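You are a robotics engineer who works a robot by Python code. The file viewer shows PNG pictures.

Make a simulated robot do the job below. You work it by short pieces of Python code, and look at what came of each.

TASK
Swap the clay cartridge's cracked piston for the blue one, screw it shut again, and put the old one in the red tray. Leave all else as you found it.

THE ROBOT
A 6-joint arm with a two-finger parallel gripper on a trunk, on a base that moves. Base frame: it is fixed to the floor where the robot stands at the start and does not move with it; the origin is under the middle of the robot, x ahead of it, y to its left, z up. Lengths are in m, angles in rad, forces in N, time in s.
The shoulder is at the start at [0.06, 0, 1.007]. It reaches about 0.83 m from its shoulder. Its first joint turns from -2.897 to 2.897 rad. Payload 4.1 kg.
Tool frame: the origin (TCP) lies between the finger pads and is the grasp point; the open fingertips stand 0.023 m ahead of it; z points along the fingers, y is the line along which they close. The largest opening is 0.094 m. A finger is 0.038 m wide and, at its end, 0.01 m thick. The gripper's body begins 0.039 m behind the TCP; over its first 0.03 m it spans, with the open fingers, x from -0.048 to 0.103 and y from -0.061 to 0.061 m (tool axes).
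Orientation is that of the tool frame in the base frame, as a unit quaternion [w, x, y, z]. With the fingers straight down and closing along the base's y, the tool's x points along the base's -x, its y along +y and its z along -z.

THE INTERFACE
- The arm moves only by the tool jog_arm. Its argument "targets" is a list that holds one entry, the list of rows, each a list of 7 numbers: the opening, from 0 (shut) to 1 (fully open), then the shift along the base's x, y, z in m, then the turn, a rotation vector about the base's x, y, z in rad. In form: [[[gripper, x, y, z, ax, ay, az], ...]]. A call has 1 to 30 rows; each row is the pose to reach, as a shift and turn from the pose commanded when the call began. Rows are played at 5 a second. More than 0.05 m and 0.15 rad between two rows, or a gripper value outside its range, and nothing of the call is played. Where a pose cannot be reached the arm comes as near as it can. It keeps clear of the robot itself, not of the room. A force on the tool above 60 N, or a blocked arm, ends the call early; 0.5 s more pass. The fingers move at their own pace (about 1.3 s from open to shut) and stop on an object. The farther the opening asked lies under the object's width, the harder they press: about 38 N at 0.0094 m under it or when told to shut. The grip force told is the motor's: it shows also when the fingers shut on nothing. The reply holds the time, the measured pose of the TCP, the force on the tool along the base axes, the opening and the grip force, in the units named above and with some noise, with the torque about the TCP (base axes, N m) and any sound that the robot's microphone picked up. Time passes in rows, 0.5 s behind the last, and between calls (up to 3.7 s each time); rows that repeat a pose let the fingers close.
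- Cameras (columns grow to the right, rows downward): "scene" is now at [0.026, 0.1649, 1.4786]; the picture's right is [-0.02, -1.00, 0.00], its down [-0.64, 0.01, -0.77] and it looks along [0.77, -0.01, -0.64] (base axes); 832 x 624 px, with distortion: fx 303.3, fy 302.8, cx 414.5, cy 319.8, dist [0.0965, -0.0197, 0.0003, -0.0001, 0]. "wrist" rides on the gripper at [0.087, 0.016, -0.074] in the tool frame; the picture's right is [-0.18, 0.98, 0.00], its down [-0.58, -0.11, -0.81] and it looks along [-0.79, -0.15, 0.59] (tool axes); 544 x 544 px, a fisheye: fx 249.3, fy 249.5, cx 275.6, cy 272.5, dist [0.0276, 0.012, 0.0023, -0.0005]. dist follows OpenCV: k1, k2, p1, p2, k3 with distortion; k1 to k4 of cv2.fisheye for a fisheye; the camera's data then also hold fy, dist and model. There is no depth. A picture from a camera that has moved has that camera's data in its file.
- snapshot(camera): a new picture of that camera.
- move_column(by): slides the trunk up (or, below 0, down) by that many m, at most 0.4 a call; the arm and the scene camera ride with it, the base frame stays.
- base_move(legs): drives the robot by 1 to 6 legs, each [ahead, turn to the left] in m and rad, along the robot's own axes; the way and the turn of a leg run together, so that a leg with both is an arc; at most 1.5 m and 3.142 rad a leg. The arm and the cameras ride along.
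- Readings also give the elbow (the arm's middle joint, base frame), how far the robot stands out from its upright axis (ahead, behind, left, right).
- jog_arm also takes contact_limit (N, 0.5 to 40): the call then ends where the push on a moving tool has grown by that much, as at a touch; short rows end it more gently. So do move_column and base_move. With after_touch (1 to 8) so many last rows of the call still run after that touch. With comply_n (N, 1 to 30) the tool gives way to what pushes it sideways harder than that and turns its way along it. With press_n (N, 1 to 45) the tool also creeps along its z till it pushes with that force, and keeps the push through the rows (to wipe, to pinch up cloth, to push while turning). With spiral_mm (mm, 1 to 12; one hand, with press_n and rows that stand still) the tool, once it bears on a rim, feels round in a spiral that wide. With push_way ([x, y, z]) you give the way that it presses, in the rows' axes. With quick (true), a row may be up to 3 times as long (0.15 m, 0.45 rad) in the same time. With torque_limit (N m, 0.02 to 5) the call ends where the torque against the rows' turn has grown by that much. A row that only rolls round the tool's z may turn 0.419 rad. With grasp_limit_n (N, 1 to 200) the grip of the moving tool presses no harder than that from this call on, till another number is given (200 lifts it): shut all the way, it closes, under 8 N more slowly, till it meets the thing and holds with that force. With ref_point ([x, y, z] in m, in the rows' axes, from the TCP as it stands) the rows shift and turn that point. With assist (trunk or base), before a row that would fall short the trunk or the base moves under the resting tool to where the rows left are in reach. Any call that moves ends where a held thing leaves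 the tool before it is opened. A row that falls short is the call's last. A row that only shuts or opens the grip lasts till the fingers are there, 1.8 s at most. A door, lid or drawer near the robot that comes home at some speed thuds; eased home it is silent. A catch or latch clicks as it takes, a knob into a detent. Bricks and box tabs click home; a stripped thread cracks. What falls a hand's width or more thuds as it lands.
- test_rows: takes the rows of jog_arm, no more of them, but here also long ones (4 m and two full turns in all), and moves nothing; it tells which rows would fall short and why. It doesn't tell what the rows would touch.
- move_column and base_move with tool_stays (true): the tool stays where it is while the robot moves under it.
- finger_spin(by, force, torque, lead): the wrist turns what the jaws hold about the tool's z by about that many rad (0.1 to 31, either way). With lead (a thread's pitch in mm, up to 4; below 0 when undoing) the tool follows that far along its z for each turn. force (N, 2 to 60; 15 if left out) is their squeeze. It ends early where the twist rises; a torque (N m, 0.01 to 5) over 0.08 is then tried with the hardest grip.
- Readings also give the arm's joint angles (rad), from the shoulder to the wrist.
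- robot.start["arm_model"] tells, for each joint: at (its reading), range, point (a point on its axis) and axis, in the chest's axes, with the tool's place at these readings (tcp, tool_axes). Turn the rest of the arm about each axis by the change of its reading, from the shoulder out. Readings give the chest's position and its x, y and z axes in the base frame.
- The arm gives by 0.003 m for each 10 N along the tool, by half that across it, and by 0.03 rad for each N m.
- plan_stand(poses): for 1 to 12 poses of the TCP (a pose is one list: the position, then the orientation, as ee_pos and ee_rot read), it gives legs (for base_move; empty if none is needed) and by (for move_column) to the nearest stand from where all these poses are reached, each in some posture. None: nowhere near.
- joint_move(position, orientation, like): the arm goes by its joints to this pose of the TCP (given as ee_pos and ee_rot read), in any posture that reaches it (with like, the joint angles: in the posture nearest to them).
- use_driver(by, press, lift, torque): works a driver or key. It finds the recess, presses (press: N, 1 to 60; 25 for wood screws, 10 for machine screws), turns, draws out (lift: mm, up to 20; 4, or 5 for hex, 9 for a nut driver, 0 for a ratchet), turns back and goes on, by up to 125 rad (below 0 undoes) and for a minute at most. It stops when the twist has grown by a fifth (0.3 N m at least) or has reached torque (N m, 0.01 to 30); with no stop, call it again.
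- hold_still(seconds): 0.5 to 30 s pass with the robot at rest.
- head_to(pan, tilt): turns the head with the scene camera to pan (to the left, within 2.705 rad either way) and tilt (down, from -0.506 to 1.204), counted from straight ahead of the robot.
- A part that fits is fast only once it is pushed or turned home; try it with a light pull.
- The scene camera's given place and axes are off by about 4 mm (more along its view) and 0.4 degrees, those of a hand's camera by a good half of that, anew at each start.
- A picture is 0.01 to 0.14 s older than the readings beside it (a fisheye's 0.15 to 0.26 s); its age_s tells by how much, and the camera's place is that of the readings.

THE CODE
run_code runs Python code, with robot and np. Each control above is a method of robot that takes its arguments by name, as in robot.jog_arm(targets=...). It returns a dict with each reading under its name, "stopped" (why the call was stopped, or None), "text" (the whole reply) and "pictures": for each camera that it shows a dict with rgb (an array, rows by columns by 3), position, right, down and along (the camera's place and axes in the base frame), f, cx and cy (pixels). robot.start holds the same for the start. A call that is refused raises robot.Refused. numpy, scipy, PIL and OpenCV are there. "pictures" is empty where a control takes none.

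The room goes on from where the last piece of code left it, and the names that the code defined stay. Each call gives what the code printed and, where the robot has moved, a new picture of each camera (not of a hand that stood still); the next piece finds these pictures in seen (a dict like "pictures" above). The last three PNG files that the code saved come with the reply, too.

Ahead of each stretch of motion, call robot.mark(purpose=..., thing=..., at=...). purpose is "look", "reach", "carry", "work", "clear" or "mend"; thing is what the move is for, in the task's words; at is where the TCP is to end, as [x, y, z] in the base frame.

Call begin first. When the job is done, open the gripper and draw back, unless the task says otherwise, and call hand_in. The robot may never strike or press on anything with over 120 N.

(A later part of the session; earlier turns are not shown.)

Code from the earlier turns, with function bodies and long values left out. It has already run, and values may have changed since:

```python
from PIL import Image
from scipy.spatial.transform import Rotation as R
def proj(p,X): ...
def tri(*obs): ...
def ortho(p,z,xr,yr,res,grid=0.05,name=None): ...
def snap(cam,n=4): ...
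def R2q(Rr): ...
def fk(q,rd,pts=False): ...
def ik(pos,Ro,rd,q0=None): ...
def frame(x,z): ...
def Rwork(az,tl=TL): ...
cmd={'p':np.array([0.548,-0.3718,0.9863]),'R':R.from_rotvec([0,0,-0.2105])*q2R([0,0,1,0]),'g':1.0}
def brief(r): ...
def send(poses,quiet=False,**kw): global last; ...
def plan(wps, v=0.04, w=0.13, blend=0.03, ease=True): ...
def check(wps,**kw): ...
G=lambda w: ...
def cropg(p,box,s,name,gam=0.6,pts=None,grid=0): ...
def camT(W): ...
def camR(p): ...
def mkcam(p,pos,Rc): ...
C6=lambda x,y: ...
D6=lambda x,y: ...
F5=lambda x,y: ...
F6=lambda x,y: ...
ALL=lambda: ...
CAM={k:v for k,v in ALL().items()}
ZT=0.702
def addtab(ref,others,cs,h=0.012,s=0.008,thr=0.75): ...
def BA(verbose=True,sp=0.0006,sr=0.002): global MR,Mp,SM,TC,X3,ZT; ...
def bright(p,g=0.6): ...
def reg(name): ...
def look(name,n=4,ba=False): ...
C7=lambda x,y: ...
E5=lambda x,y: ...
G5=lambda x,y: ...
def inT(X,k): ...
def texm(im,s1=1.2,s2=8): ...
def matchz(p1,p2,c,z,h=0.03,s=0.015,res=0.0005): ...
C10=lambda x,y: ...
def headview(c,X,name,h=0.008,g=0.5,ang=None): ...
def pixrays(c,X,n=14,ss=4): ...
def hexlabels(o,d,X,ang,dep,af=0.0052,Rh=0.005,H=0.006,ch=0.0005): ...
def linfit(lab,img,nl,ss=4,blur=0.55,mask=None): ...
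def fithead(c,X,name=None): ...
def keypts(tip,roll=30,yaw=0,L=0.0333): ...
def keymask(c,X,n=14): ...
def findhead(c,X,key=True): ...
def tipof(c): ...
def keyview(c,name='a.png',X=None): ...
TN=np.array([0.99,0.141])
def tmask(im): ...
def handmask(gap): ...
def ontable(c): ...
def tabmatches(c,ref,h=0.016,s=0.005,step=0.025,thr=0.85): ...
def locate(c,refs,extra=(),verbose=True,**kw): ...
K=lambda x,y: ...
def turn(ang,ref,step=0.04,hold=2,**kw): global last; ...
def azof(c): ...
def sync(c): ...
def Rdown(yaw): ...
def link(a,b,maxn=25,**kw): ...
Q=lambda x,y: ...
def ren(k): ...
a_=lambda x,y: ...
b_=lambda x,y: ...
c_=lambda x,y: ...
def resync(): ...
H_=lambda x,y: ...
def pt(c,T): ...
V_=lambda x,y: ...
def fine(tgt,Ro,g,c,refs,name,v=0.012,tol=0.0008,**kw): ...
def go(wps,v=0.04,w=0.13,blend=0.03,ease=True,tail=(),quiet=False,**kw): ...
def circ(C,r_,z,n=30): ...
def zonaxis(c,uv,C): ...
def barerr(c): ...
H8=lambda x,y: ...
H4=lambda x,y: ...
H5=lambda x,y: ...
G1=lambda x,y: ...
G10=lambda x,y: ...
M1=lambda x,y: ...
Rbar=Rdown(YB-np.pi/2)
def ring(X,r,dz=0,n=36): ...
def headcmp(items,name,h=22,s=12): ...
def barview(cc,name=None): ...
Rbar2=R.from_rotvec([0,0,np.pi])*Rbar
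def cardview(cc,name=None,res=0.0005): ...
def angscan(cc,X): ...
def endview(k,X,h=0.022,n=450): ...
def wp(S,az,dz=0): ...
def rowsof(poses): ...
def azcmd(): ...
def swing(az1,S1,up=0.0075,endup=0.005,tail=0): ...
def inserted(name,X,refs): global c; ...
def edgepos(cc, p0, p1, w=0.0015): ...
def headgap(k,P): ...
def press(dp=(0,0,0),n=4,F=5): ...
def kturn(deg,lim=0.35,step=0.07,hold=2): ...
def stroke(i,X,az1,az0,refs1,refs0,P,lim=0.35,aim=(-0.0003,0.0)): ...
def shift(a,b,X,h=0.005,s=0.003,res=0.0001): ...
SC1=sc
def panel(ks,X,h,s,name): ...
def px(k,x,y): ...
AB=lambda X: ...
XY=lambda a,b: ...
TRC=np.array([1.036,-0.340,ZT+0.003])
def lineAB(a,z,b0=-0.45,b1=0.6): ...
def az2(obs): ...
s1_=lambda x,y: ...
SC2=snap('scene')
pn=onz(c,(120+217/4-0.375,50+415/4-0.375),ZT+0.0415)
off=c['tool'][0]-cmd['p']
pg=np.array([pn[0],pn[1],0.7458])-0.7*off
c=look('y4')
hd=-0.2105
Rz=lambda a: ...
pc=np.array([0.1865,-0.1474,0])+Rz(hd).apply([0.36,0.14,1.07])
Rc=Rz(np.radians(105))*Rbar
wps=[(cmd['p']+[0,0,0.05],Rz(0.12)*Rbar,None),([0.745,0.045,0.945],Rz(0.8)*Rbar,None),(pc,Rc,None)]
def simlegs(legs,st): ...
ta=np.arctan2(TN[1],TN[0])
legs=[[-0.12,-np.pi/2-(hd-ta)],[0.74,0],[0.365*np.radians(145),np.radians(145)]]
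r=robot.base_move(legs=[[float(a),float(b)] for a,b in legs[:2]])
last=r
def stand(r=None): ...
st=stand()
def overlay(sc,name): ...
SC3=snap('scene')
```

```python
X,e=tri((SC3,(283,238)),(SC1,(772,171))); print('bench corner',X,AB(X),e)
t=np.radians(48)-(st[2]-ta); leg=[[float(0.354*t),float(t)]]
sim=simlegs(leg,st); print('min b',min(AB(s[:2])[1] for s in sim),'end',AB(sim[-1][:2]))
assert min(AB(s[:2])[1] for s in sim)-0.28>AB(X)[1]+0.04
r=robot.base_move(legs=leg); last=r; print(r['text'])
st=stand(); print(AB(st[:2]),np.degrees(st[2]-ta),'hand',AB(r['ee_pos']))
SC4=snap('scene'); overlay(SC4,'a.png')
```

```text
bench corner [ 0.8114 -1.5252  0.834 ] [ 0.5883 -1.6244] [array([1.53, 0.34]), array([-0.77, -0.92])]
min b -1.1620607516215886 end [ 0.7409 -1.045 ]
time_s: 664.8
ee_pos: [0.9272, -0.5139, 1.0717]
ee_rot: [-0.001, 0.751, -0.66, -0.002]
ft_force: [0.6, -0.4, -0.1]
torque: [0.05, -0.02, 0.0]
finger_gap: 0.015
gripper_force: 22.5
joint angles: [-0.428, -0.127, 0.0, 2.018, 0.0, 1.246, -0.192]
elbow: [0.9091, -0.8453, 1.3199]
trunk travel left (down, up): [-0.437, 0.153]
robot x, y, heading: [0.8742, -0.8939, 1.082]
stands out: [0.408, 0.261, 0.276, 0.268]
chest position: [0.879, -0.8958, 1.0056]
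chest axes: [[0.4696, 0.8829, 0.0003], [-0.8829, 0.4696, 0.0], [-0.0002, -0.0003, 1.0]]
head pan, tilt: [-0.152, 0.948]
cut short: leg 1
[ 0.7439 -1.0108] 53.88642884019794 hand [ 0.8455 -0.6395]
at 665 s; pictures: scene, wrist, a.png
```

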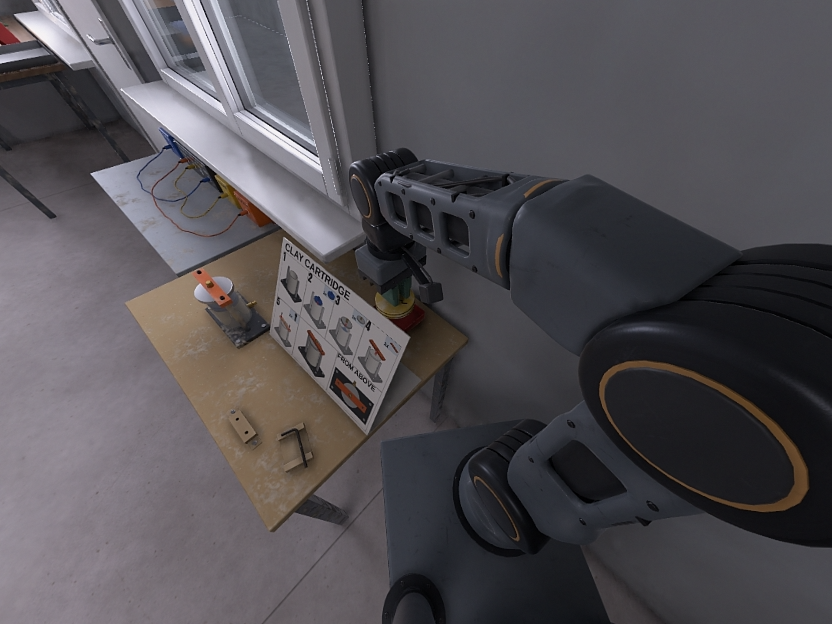

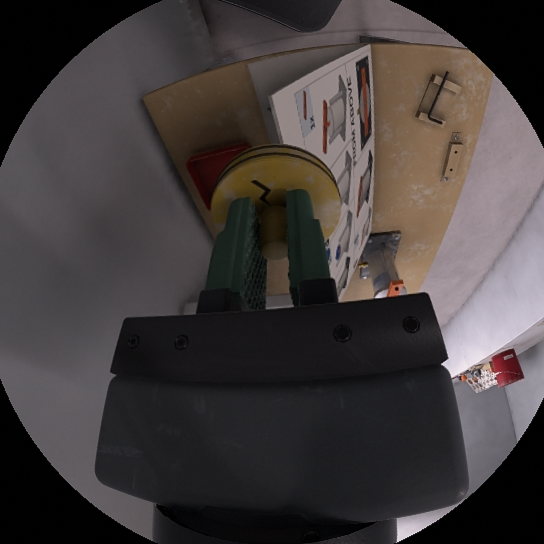

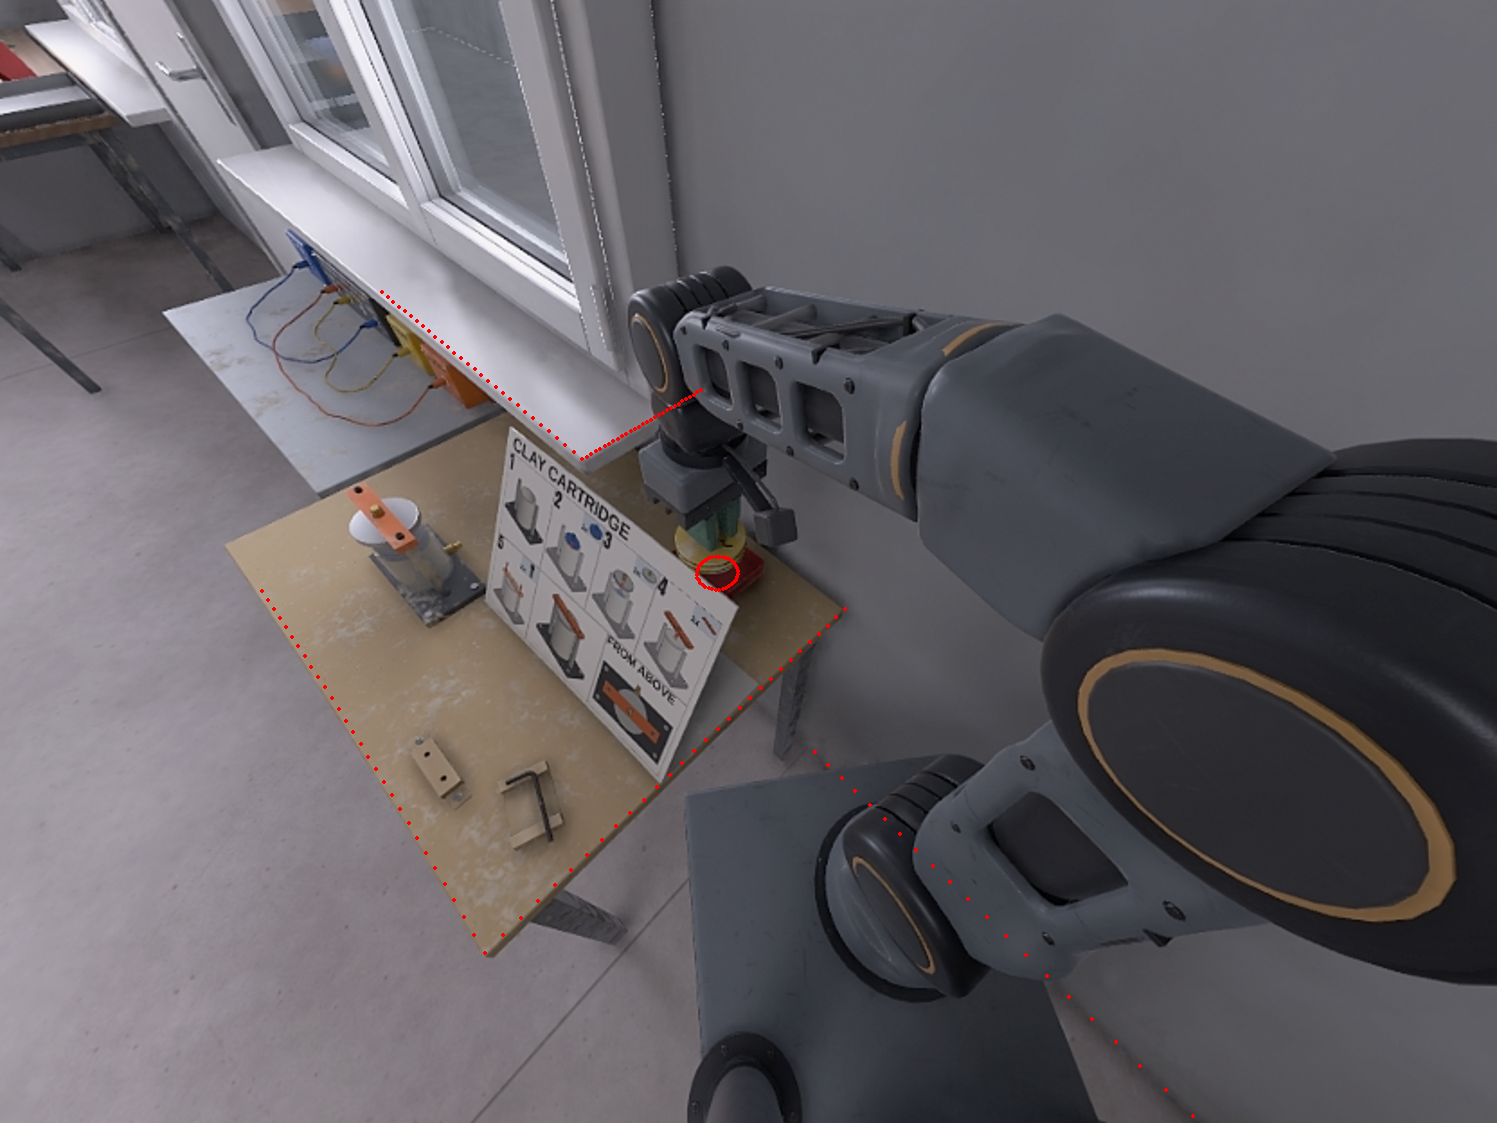

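```python
print({k:v for k,v in last.items() if k in('stopped','cut short','sound')}, list(last.keys()))
resync(); cmd['g']=G(0.004)
c=locate(look('z1',n=6),['q1','k2','q8','h1','b4'],s=0.012); CAM['z1']=c; print(c['tool'][0],last['ee_pos'])
for n,u1,u4 in(('cardTL',(220+557/3.5-0.35,150+279/3.5-0.35),(511/1.8,427/1.8)),('cardTR',(220+1013/3.5-0.35,150+106/3.5-0.35),(738/1.8,607/1.8)),('cardBL',(220+668/3.5-0.35,150+625/3.5-0.35),(485/1.8,597/1.8))):
    X,e=tri((SC1,u1),(SC4,u4)); print(n,X,AB(X),e)
Image.fromarray(np.hstack([np.array(ortho(bright(k,0.5),ZT+z,(0.85,1.2),(-0.6,-0.2),0.0007)) for k,z in((c,0.029),(SC4,0.029),(CAM['b4'],0.029))])).save('a.png')
Image.fromarray(np.hstack([np.array(ortho(bright(k,0.7),ZT,(0.48,1.0),(-0.65,-0.1),0.0009)) for k in(c,SC4,SC2)])).save('b.png')
```

```text
{'stopped': None, 'cut short': 'leg 1'} ['stopped', 'text', 'time_s', 'ee_pos', 'ee_rot', 'ft_force', 'torque', 'finger_gap', 'gripper_force', 'joint angles', 'elbow', 'trunk travel left (down, up)', 'robot x, y, heading', 'stands out', 'chest position', 'chest axes', 'head pan, tilt', 'cut short', 'pictures']
locate n 46 inl 46 med 0.07 corr [ 0.0017 -0.0001  0.0002  0.0001 -0.0019 -0.0008] sd [0.0006 0.0007 0.0008] tool-cmd [-0.0007  0.0009  0.0015]
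[ 0.9265 -0.513   1.0732] [0.9272, -0.5139, 1.0717]
cardTL [ 0.8541 -0.1383  0.9661] [ 0.826  -0.2574] [array([0.46, 0.66]), array([ 0.15, -0.74])]
cardTR [ 0.9291 -0.5534  0.9654] [ 0.8418 -0.6788] [array([0.39, 0.5 ]), array([ 0.27, -0.85])]
cardBL [ 0.707  -0.1651  0.7138] [ 0.6766 -0.2632] [array([0.16, 0.18]), array([ 0.11, -0.19])]
at 665 s; pictures: a.png, b.png
```

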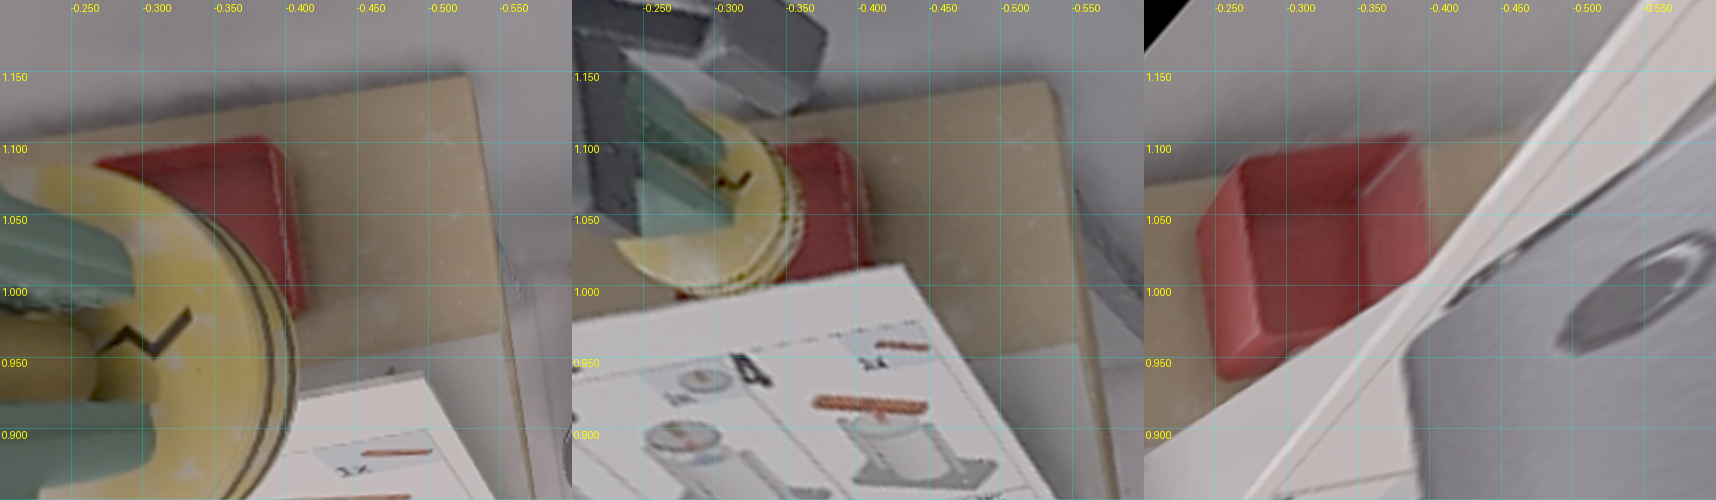

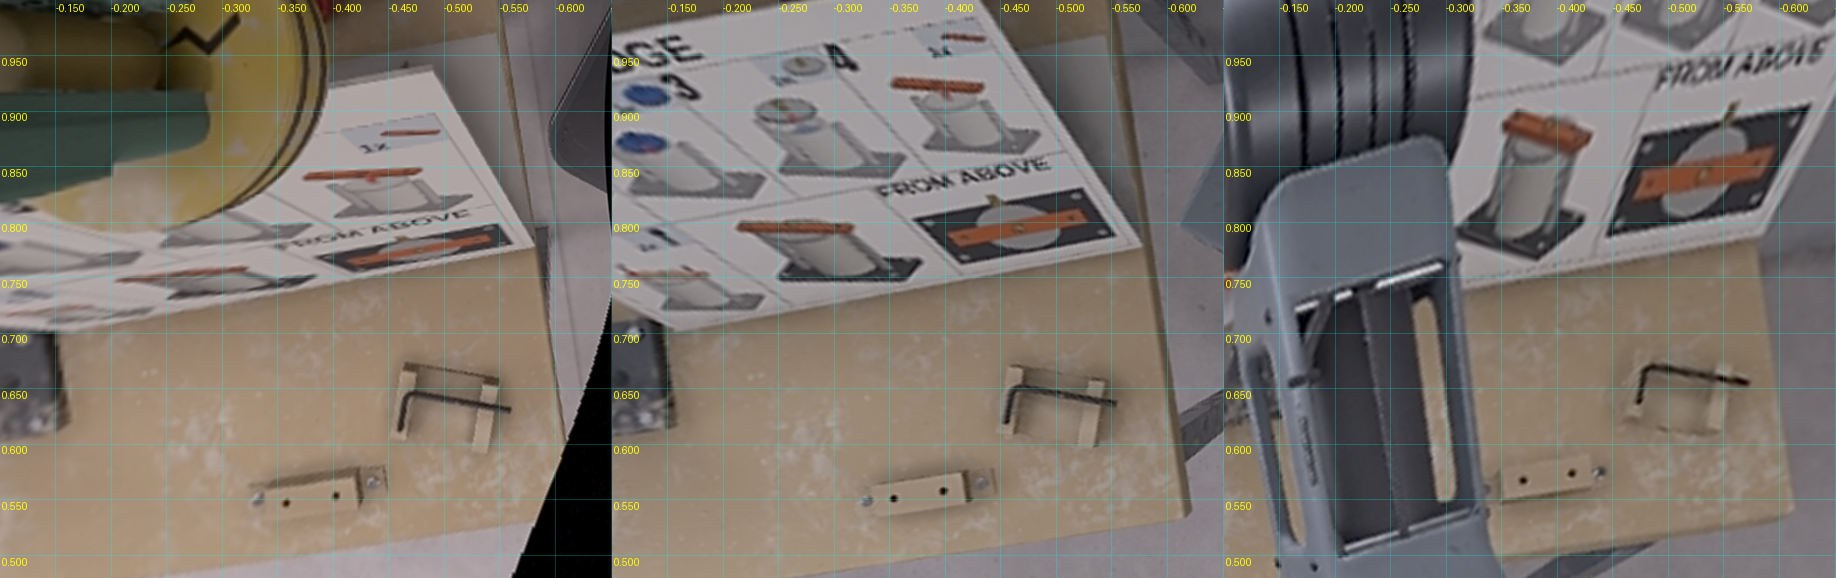

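```python
pt_=np.array([1.036,-0.339,0.80])
wps=[([1.02,-0.39,1.06],Rbar2,None),([pt_[0],pt_[1]-0.003,0.95],None,None),(pt_,None,None)]
check(wps+[(pt_-[0,0,0.055],None,None)],blend=0.04)
ps=plan(wps,blend=0.04); tr=robot.test_rows(targets=[[[G(0.004)]+r_[1:] for r_ in rowsof([(p,Ro) for p,Ro,g in ps])]])['text']; print(tr)
assert 'every row' in tr
r=go(wps,v=0.035,blend=0.04,tail=[G(0.004)]*2)
c=look('z2'); print(c['tool'][0])
rim=np.array([(1.088,-0.268),(1.104,-0.386),(0.985,-0.403),(0.966,-0.287)]); rimp=np.vstack([np.linspace(np.r_[rim[i],ZT+0.029],np.r_[rim[(i+1)%4],ZT+0.029],15) for i in range(4)])
cropg(c,(110,20,440,320),3,'a.png',gam=0.5,pts=proj(c,rimp))
```

```text
[ 0.937 -0.501  1.071] [-0.4  -0.08  1.97  0.    1.25 -0.22] 0.0
[ 0.955 -0.476  1.068] [-0.36  0.01  1.89  0.    1.25 -0.27] 0.0
[ 0.979 -0.445  1.065] [-0.31  0.12  1.77  0.    1.26 -0.32] 0.0
[ 1.002 -0.413  1.062] [-0.27  0.23  1.63  0.    1.28 -0.36] 0.0
[ 1.02  -0.385  1.042] [-0.25  0.35  1.53  0.    1.26 -0.39] 0.0
[ 1.028 -0.367  1.008] [-0.24  0.43  1.51  0.    1.2  -0.4 ] 0.0
[ 1.033 -0.352  0.972] [-0.24  0.52  1.49  0.    1.13 -0.4 ] 0.0
[ 1.036 -0.343  0.934] [-0.24  0.59  1.49  0.    1.06 -0.4 ] 0.0
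[ 1.036 -0.341  0.895] [-0.24  0.66  1.51  0.    0.97 -0.4 ] 0.0
[ 1.036 -0.34   0.855] [-0.24  0.72  1.53  0.    0.89 -0.4 ] 0.0
[ 1.036 -0.339  0.816] [-0.24  0.8   1.52  0.    0.82 -0.4 ] 0.0
[ 1.036 -0.339  0.78 ] [-0.24  0.88  1.51  0.    0.75 -0.4 ] 0.0
[ 1.036 -0.339  0.757] [-0.24  0.93  1.5   0.    0.72 -0.4 ] 0.0
[ 1.036 -0.339  0.745] [-0.24  0.95  1.49  0.    0.7  -0.4 ] 0.0
every row is in reach
time_s: 668.2 | ee_pos: [1.0344, -0.3413, 0.7992] | ee_rot: [-0.001, 0.757, -0.654, 0.0] | ft_force: [-0.3, 0.9, -0.3] | mean force: [-0.41, 0.09, -1.12] | torque: [-0.02, 0.0, 0.02] | finger_gap: 0.015 | gripper_force: 22.1 | joint angles: [-0.239, 0.827, 0.0, 1.536, 0.002, 0.777, -0.398] | joints allow a turn about the tool's z of: [3.316, -2.618] | chest position: [0.8791, -0.8955, 1.0056]
stopped: None  meas-cmd [-0.0016 -0.0023 -0.0008] [ 0.0015 -0.0013 -0.0037]
[ 1.0332 -0.3401  0.8008]
at 668 s; pictures: scene, wrist, a.png
```

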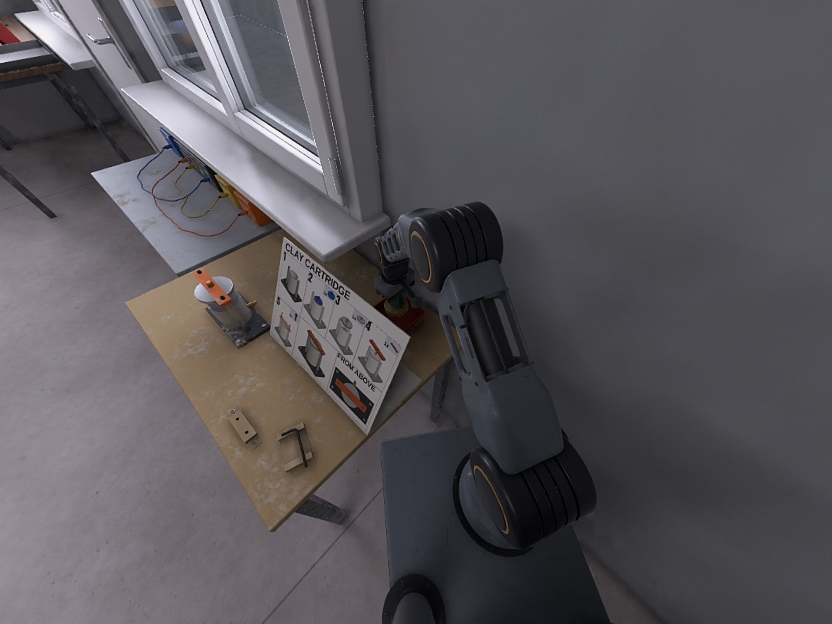

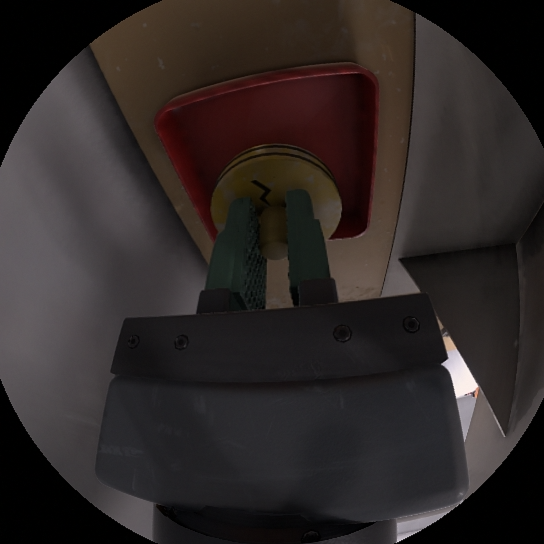

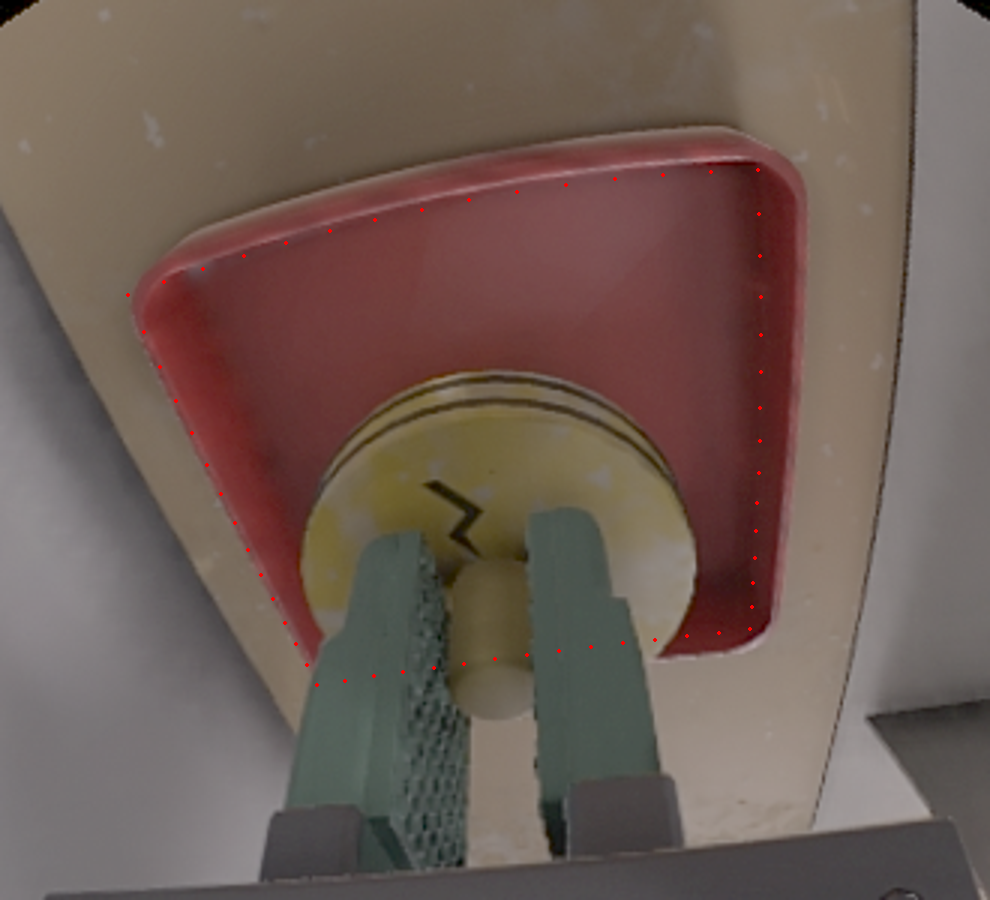

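```python
p=cmd['p'].copy()
r=go([([p[0]-0.001,p[1]+0.002,0.760],None,None)],v=0.02,quiet=True)
r=go([([p[0]-0.001,p[1]+0.002,0.742],None,None)],v=0.003,contact_limit=3)
c=look('z3'); cropg(c,(90,40,460,380),2.5,'a.png',gam=0.5)
```

```text
time_s: 671.2 | ee_pos: [1.0337, -0.3374, 0.7504] | ee_rot: [0.0, 0.757, -0.654, -0.001] | ft_force: [-0.8, -0.8, 0.7] | torque: [-0.01, 0.0, 0.02] | finger_gap: 0.015 | gripper_force: 22.3 | joint angles: [-0.241, 0.942, 0.0, 1.494, 0.003, 0.705, -0.396] | joints allow a turn about the tool's z of: [3.316, -2.618] | chest position: [0.8791, -0.8956, 1.0056] | stopped in row 6: the force on the tool changed by as much as was asked; the commanded pose now lies on the row's line, as far along as the tool got
stopped: stopped in row 6: the force on the tool changed by as much as was asked; the commanded pose now lies on the row's line, as far along as the tool got  meas-cmd [0. 0. 0.] [ 0.0013  0.0015 -0.0037]
at 671 s; pictures: scene, wrist, a.png
```

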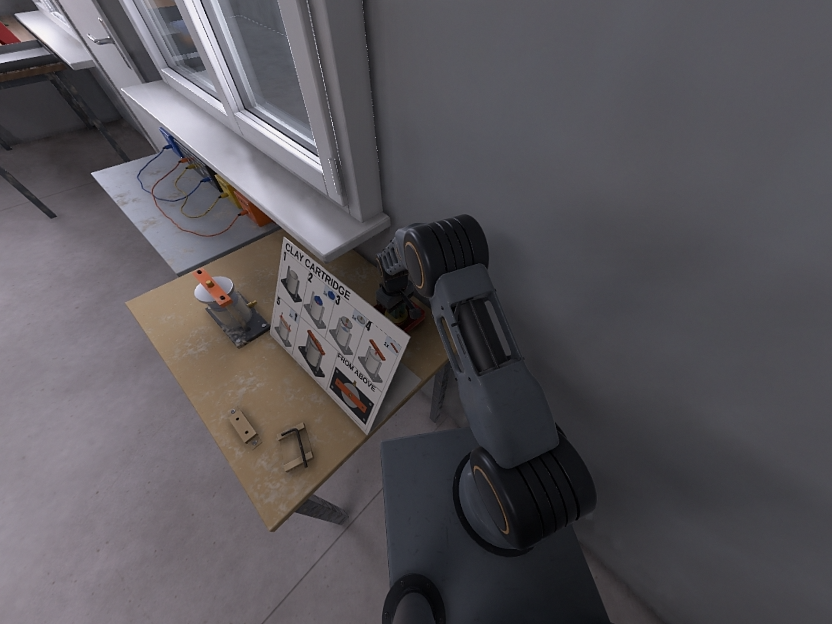

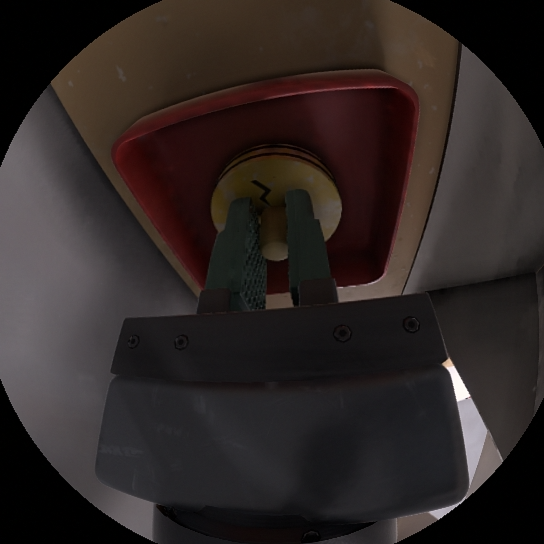

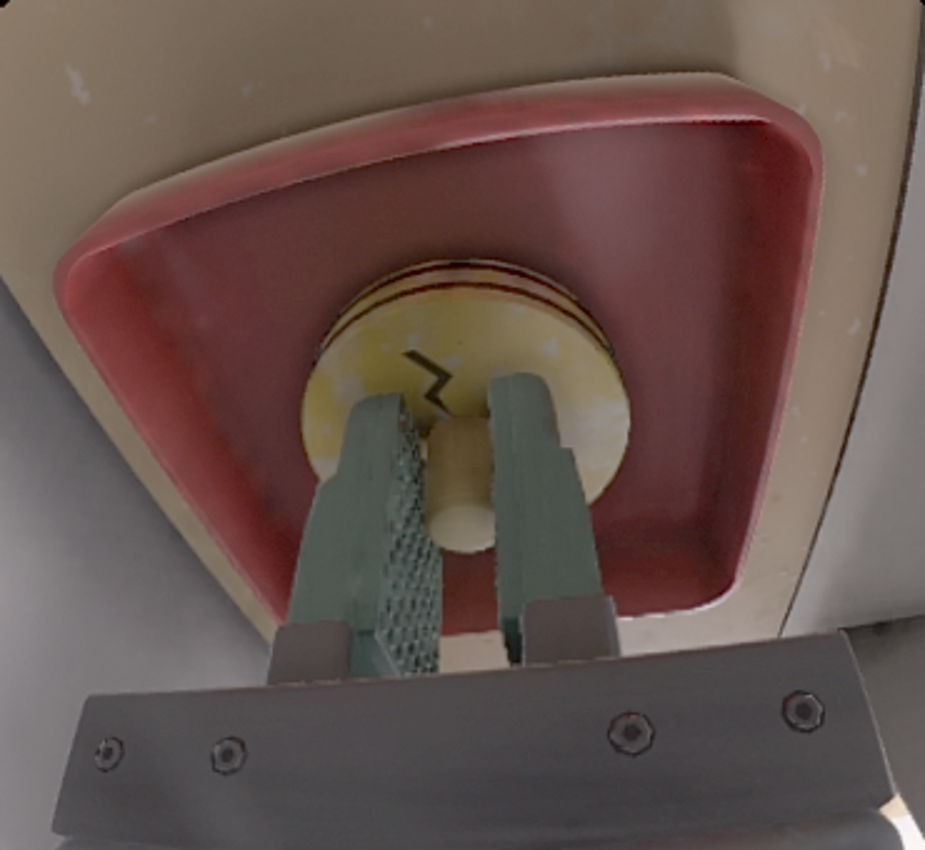

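```python
pe=[1.0,-0.46,1.07]
robot.mark(purpose="clear",thing="cracked piston",at=pe)
send([(cmd['p'],cmd['R'],G(0.036))],quiet=True)
p=cmd['p'].copy()
r=go([([p[0],p[1]-0.004,0.95],None,G(0.045)),([1.025,-0.385,1.05],None,G(0.06)),(pe,None,G(0.08))],v=0.035,blend=0.04,tail=[G(0.08)])
c=look('z4',n=6); SC5=snap('scene',6)
cropg(c,(0,0,544,400),2.5,'a.png',gam=0.6)
cropg(SC5,(110,200,500,540),3.5,'b.png',gam=0.7)
```

```text
time_s: 674.9 | ee_pos: [1.0039, -0.4617, 1.0688] | ee_rot: [-0.001, 0.758, -0.652, 0.002] | ft_force: [1.2, 0.3, -0.1] | torque: [0.01, 0.01, 0.0] | finger_gap: 0.08 | gripper_force: 0.0 | joint angles: [-0.244, 0.08, 0.0, 1.799, -0.003, 1.26, -0.391] | joints allow a turn about the tool's z of: [3.316, -2.618] | chest position: [0.8791, -0.8956, 1.0056]
stopped: None  meas-cmd [ 0.0039 -0.0017 -0.0012] [-0.0011 -0.0043  0.0007]
at 675 s; pictures: scene, wrist, a.png, b.png
```

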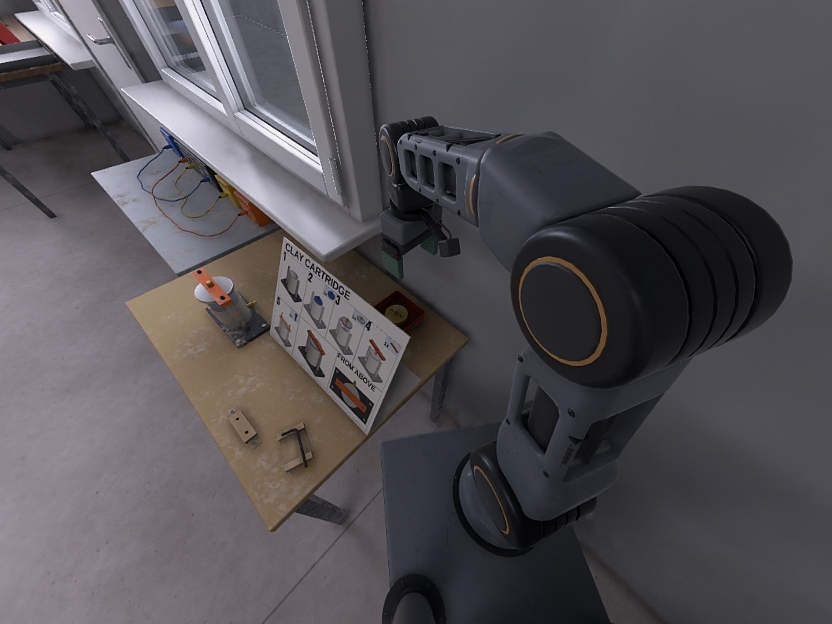

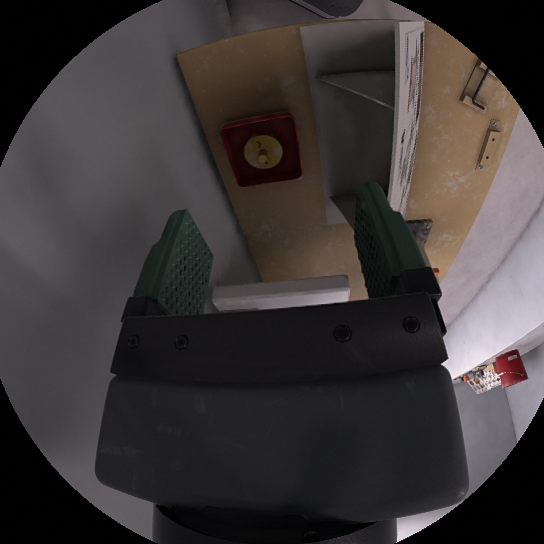

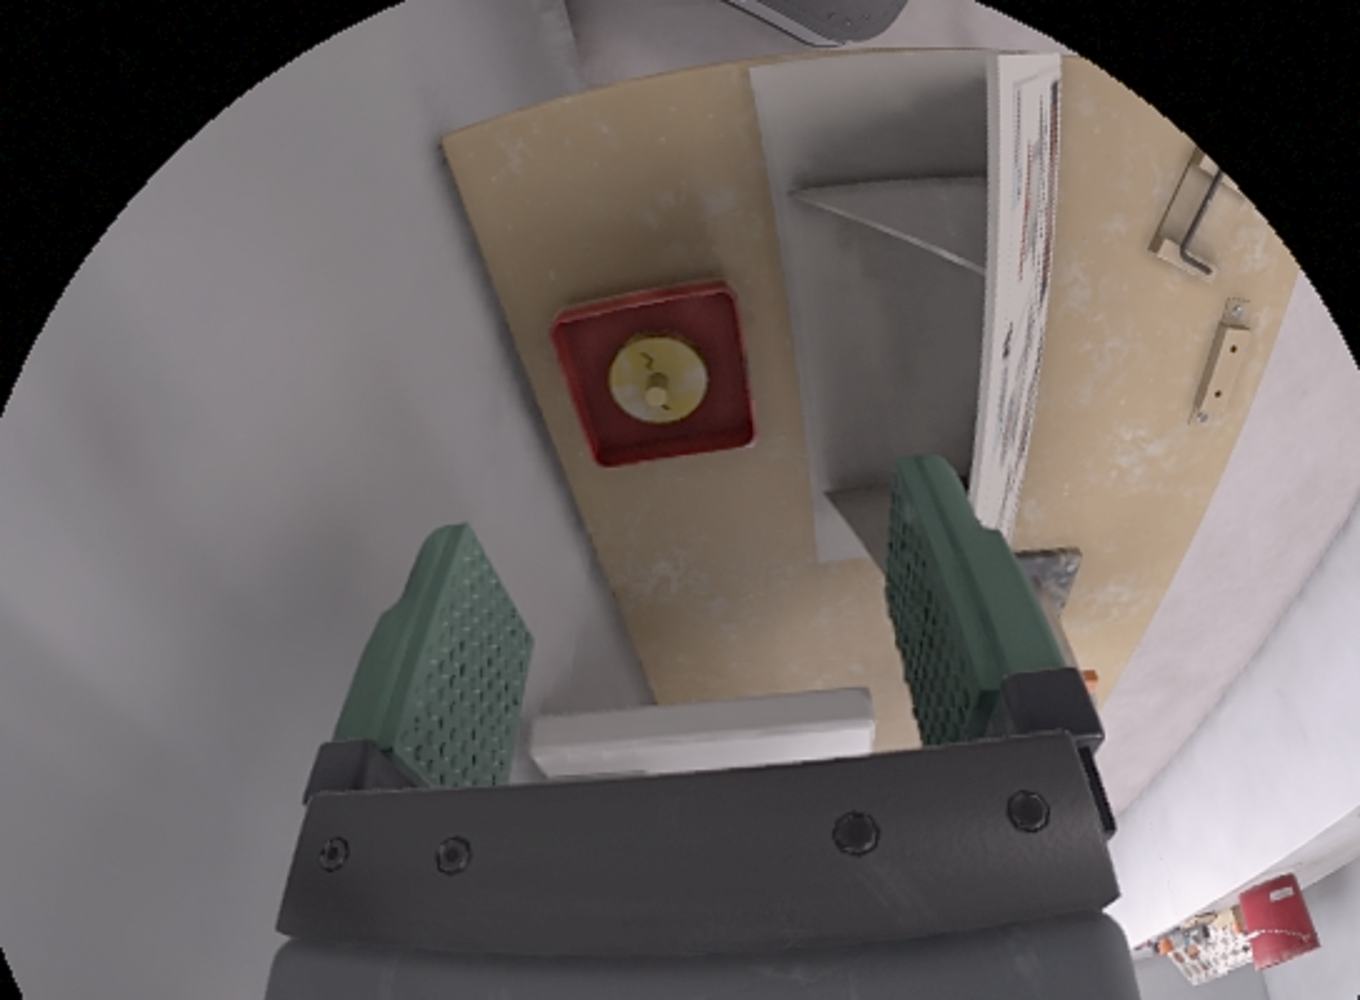

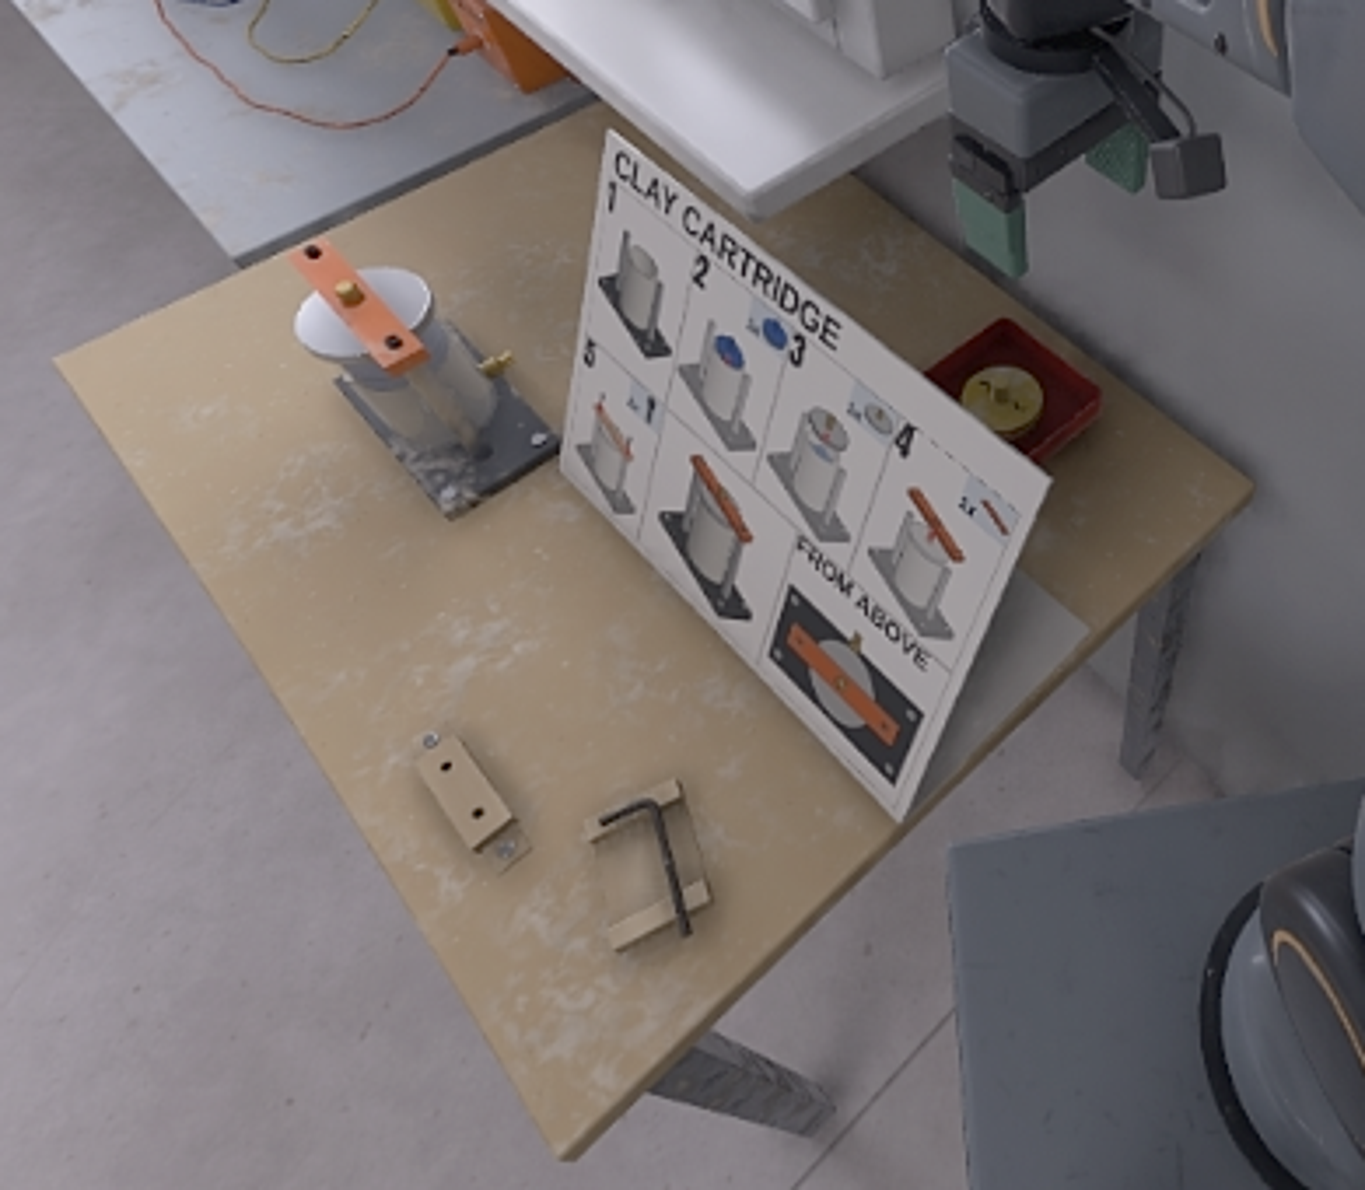

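```python
last=robot.hold_still(seconds=1.0); brief(last)
SC6=snap('scene',6); ims=[]
for s_ in(SC5,SC6):
    cropg(s_,(180,240,440,490),3,'a.png',gam=0.6); ims.append(np.array(Image.open('a.png')))
Image.fromarray(np.hstack(ims)).save('a.png')
```

```text
time_s: 675.9 | ee_pos: [1.004, -0.4613, 1.0686] | ee_rot: [-0.001, 0.758, -0.652, 0.003] | ft_force: [1.0, -0.4, -0.6] | mean force: [-0.01, -0.01, -0.11] | torque: [-0.02, -0.02, 0.0] | finger_gap: 0.08 | gripper_force: 0.0 | joint angles: [-0.244, 0.082, 0.0, 1.798, -0.003, 1.262, -0.391] | chest position: [0.8791, -0.8956, 1.0056]
at 676 s; pictures: scene, wrist, a.png
```

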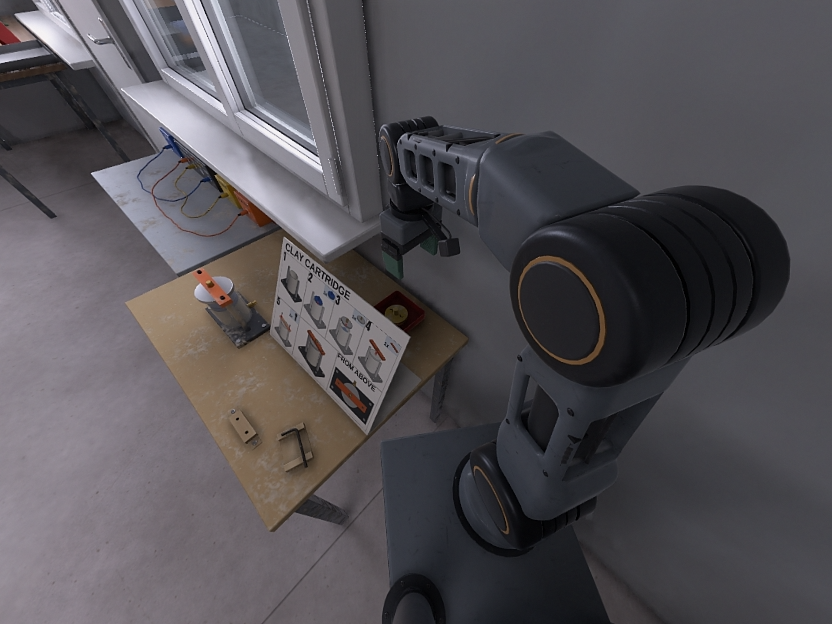

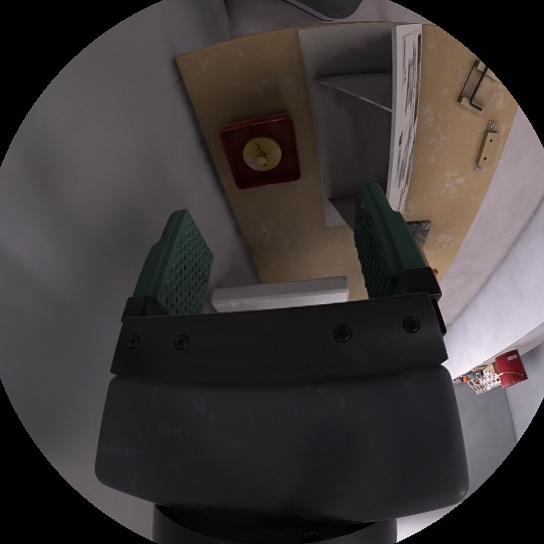

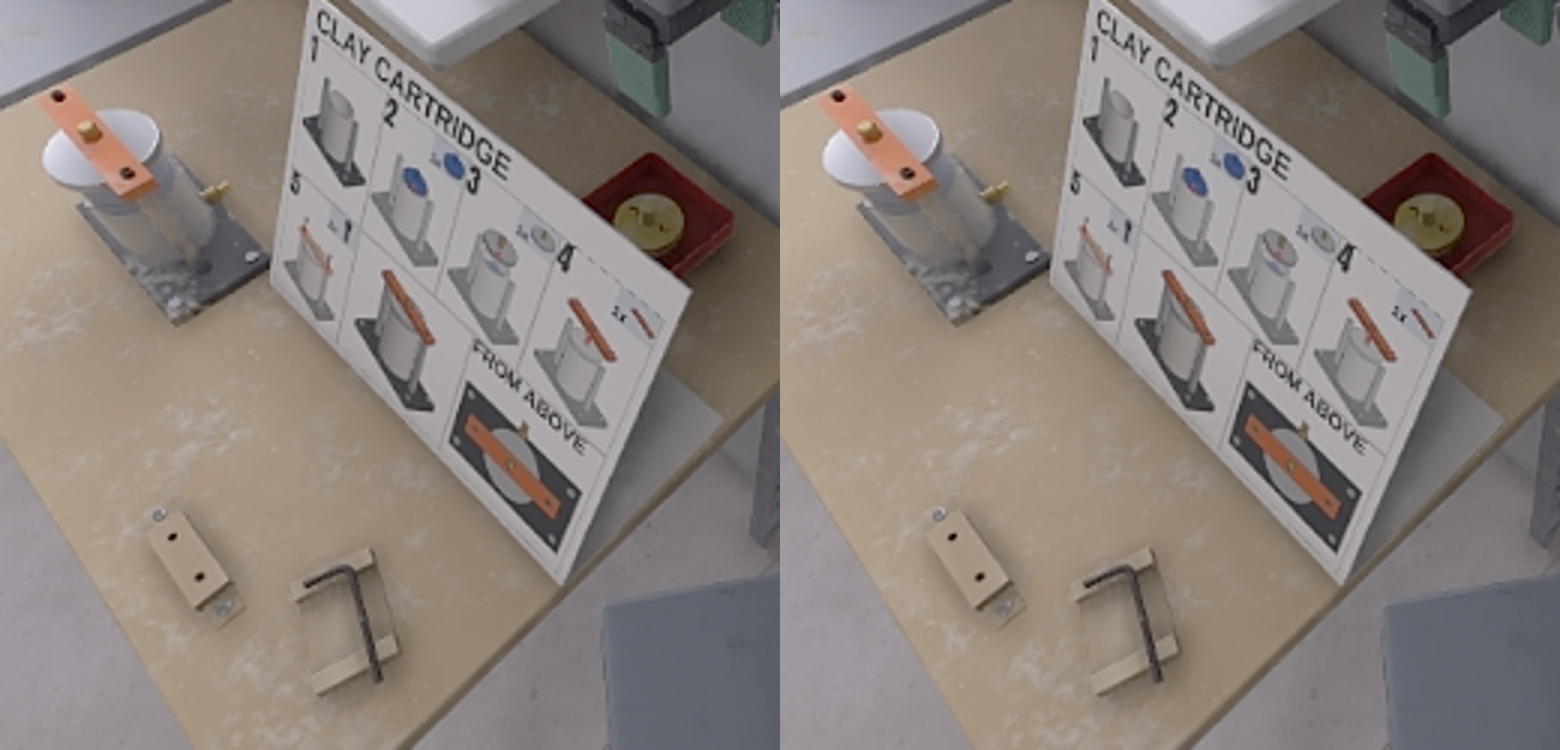

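Request:
hand_in()

```text
Handed in.
```

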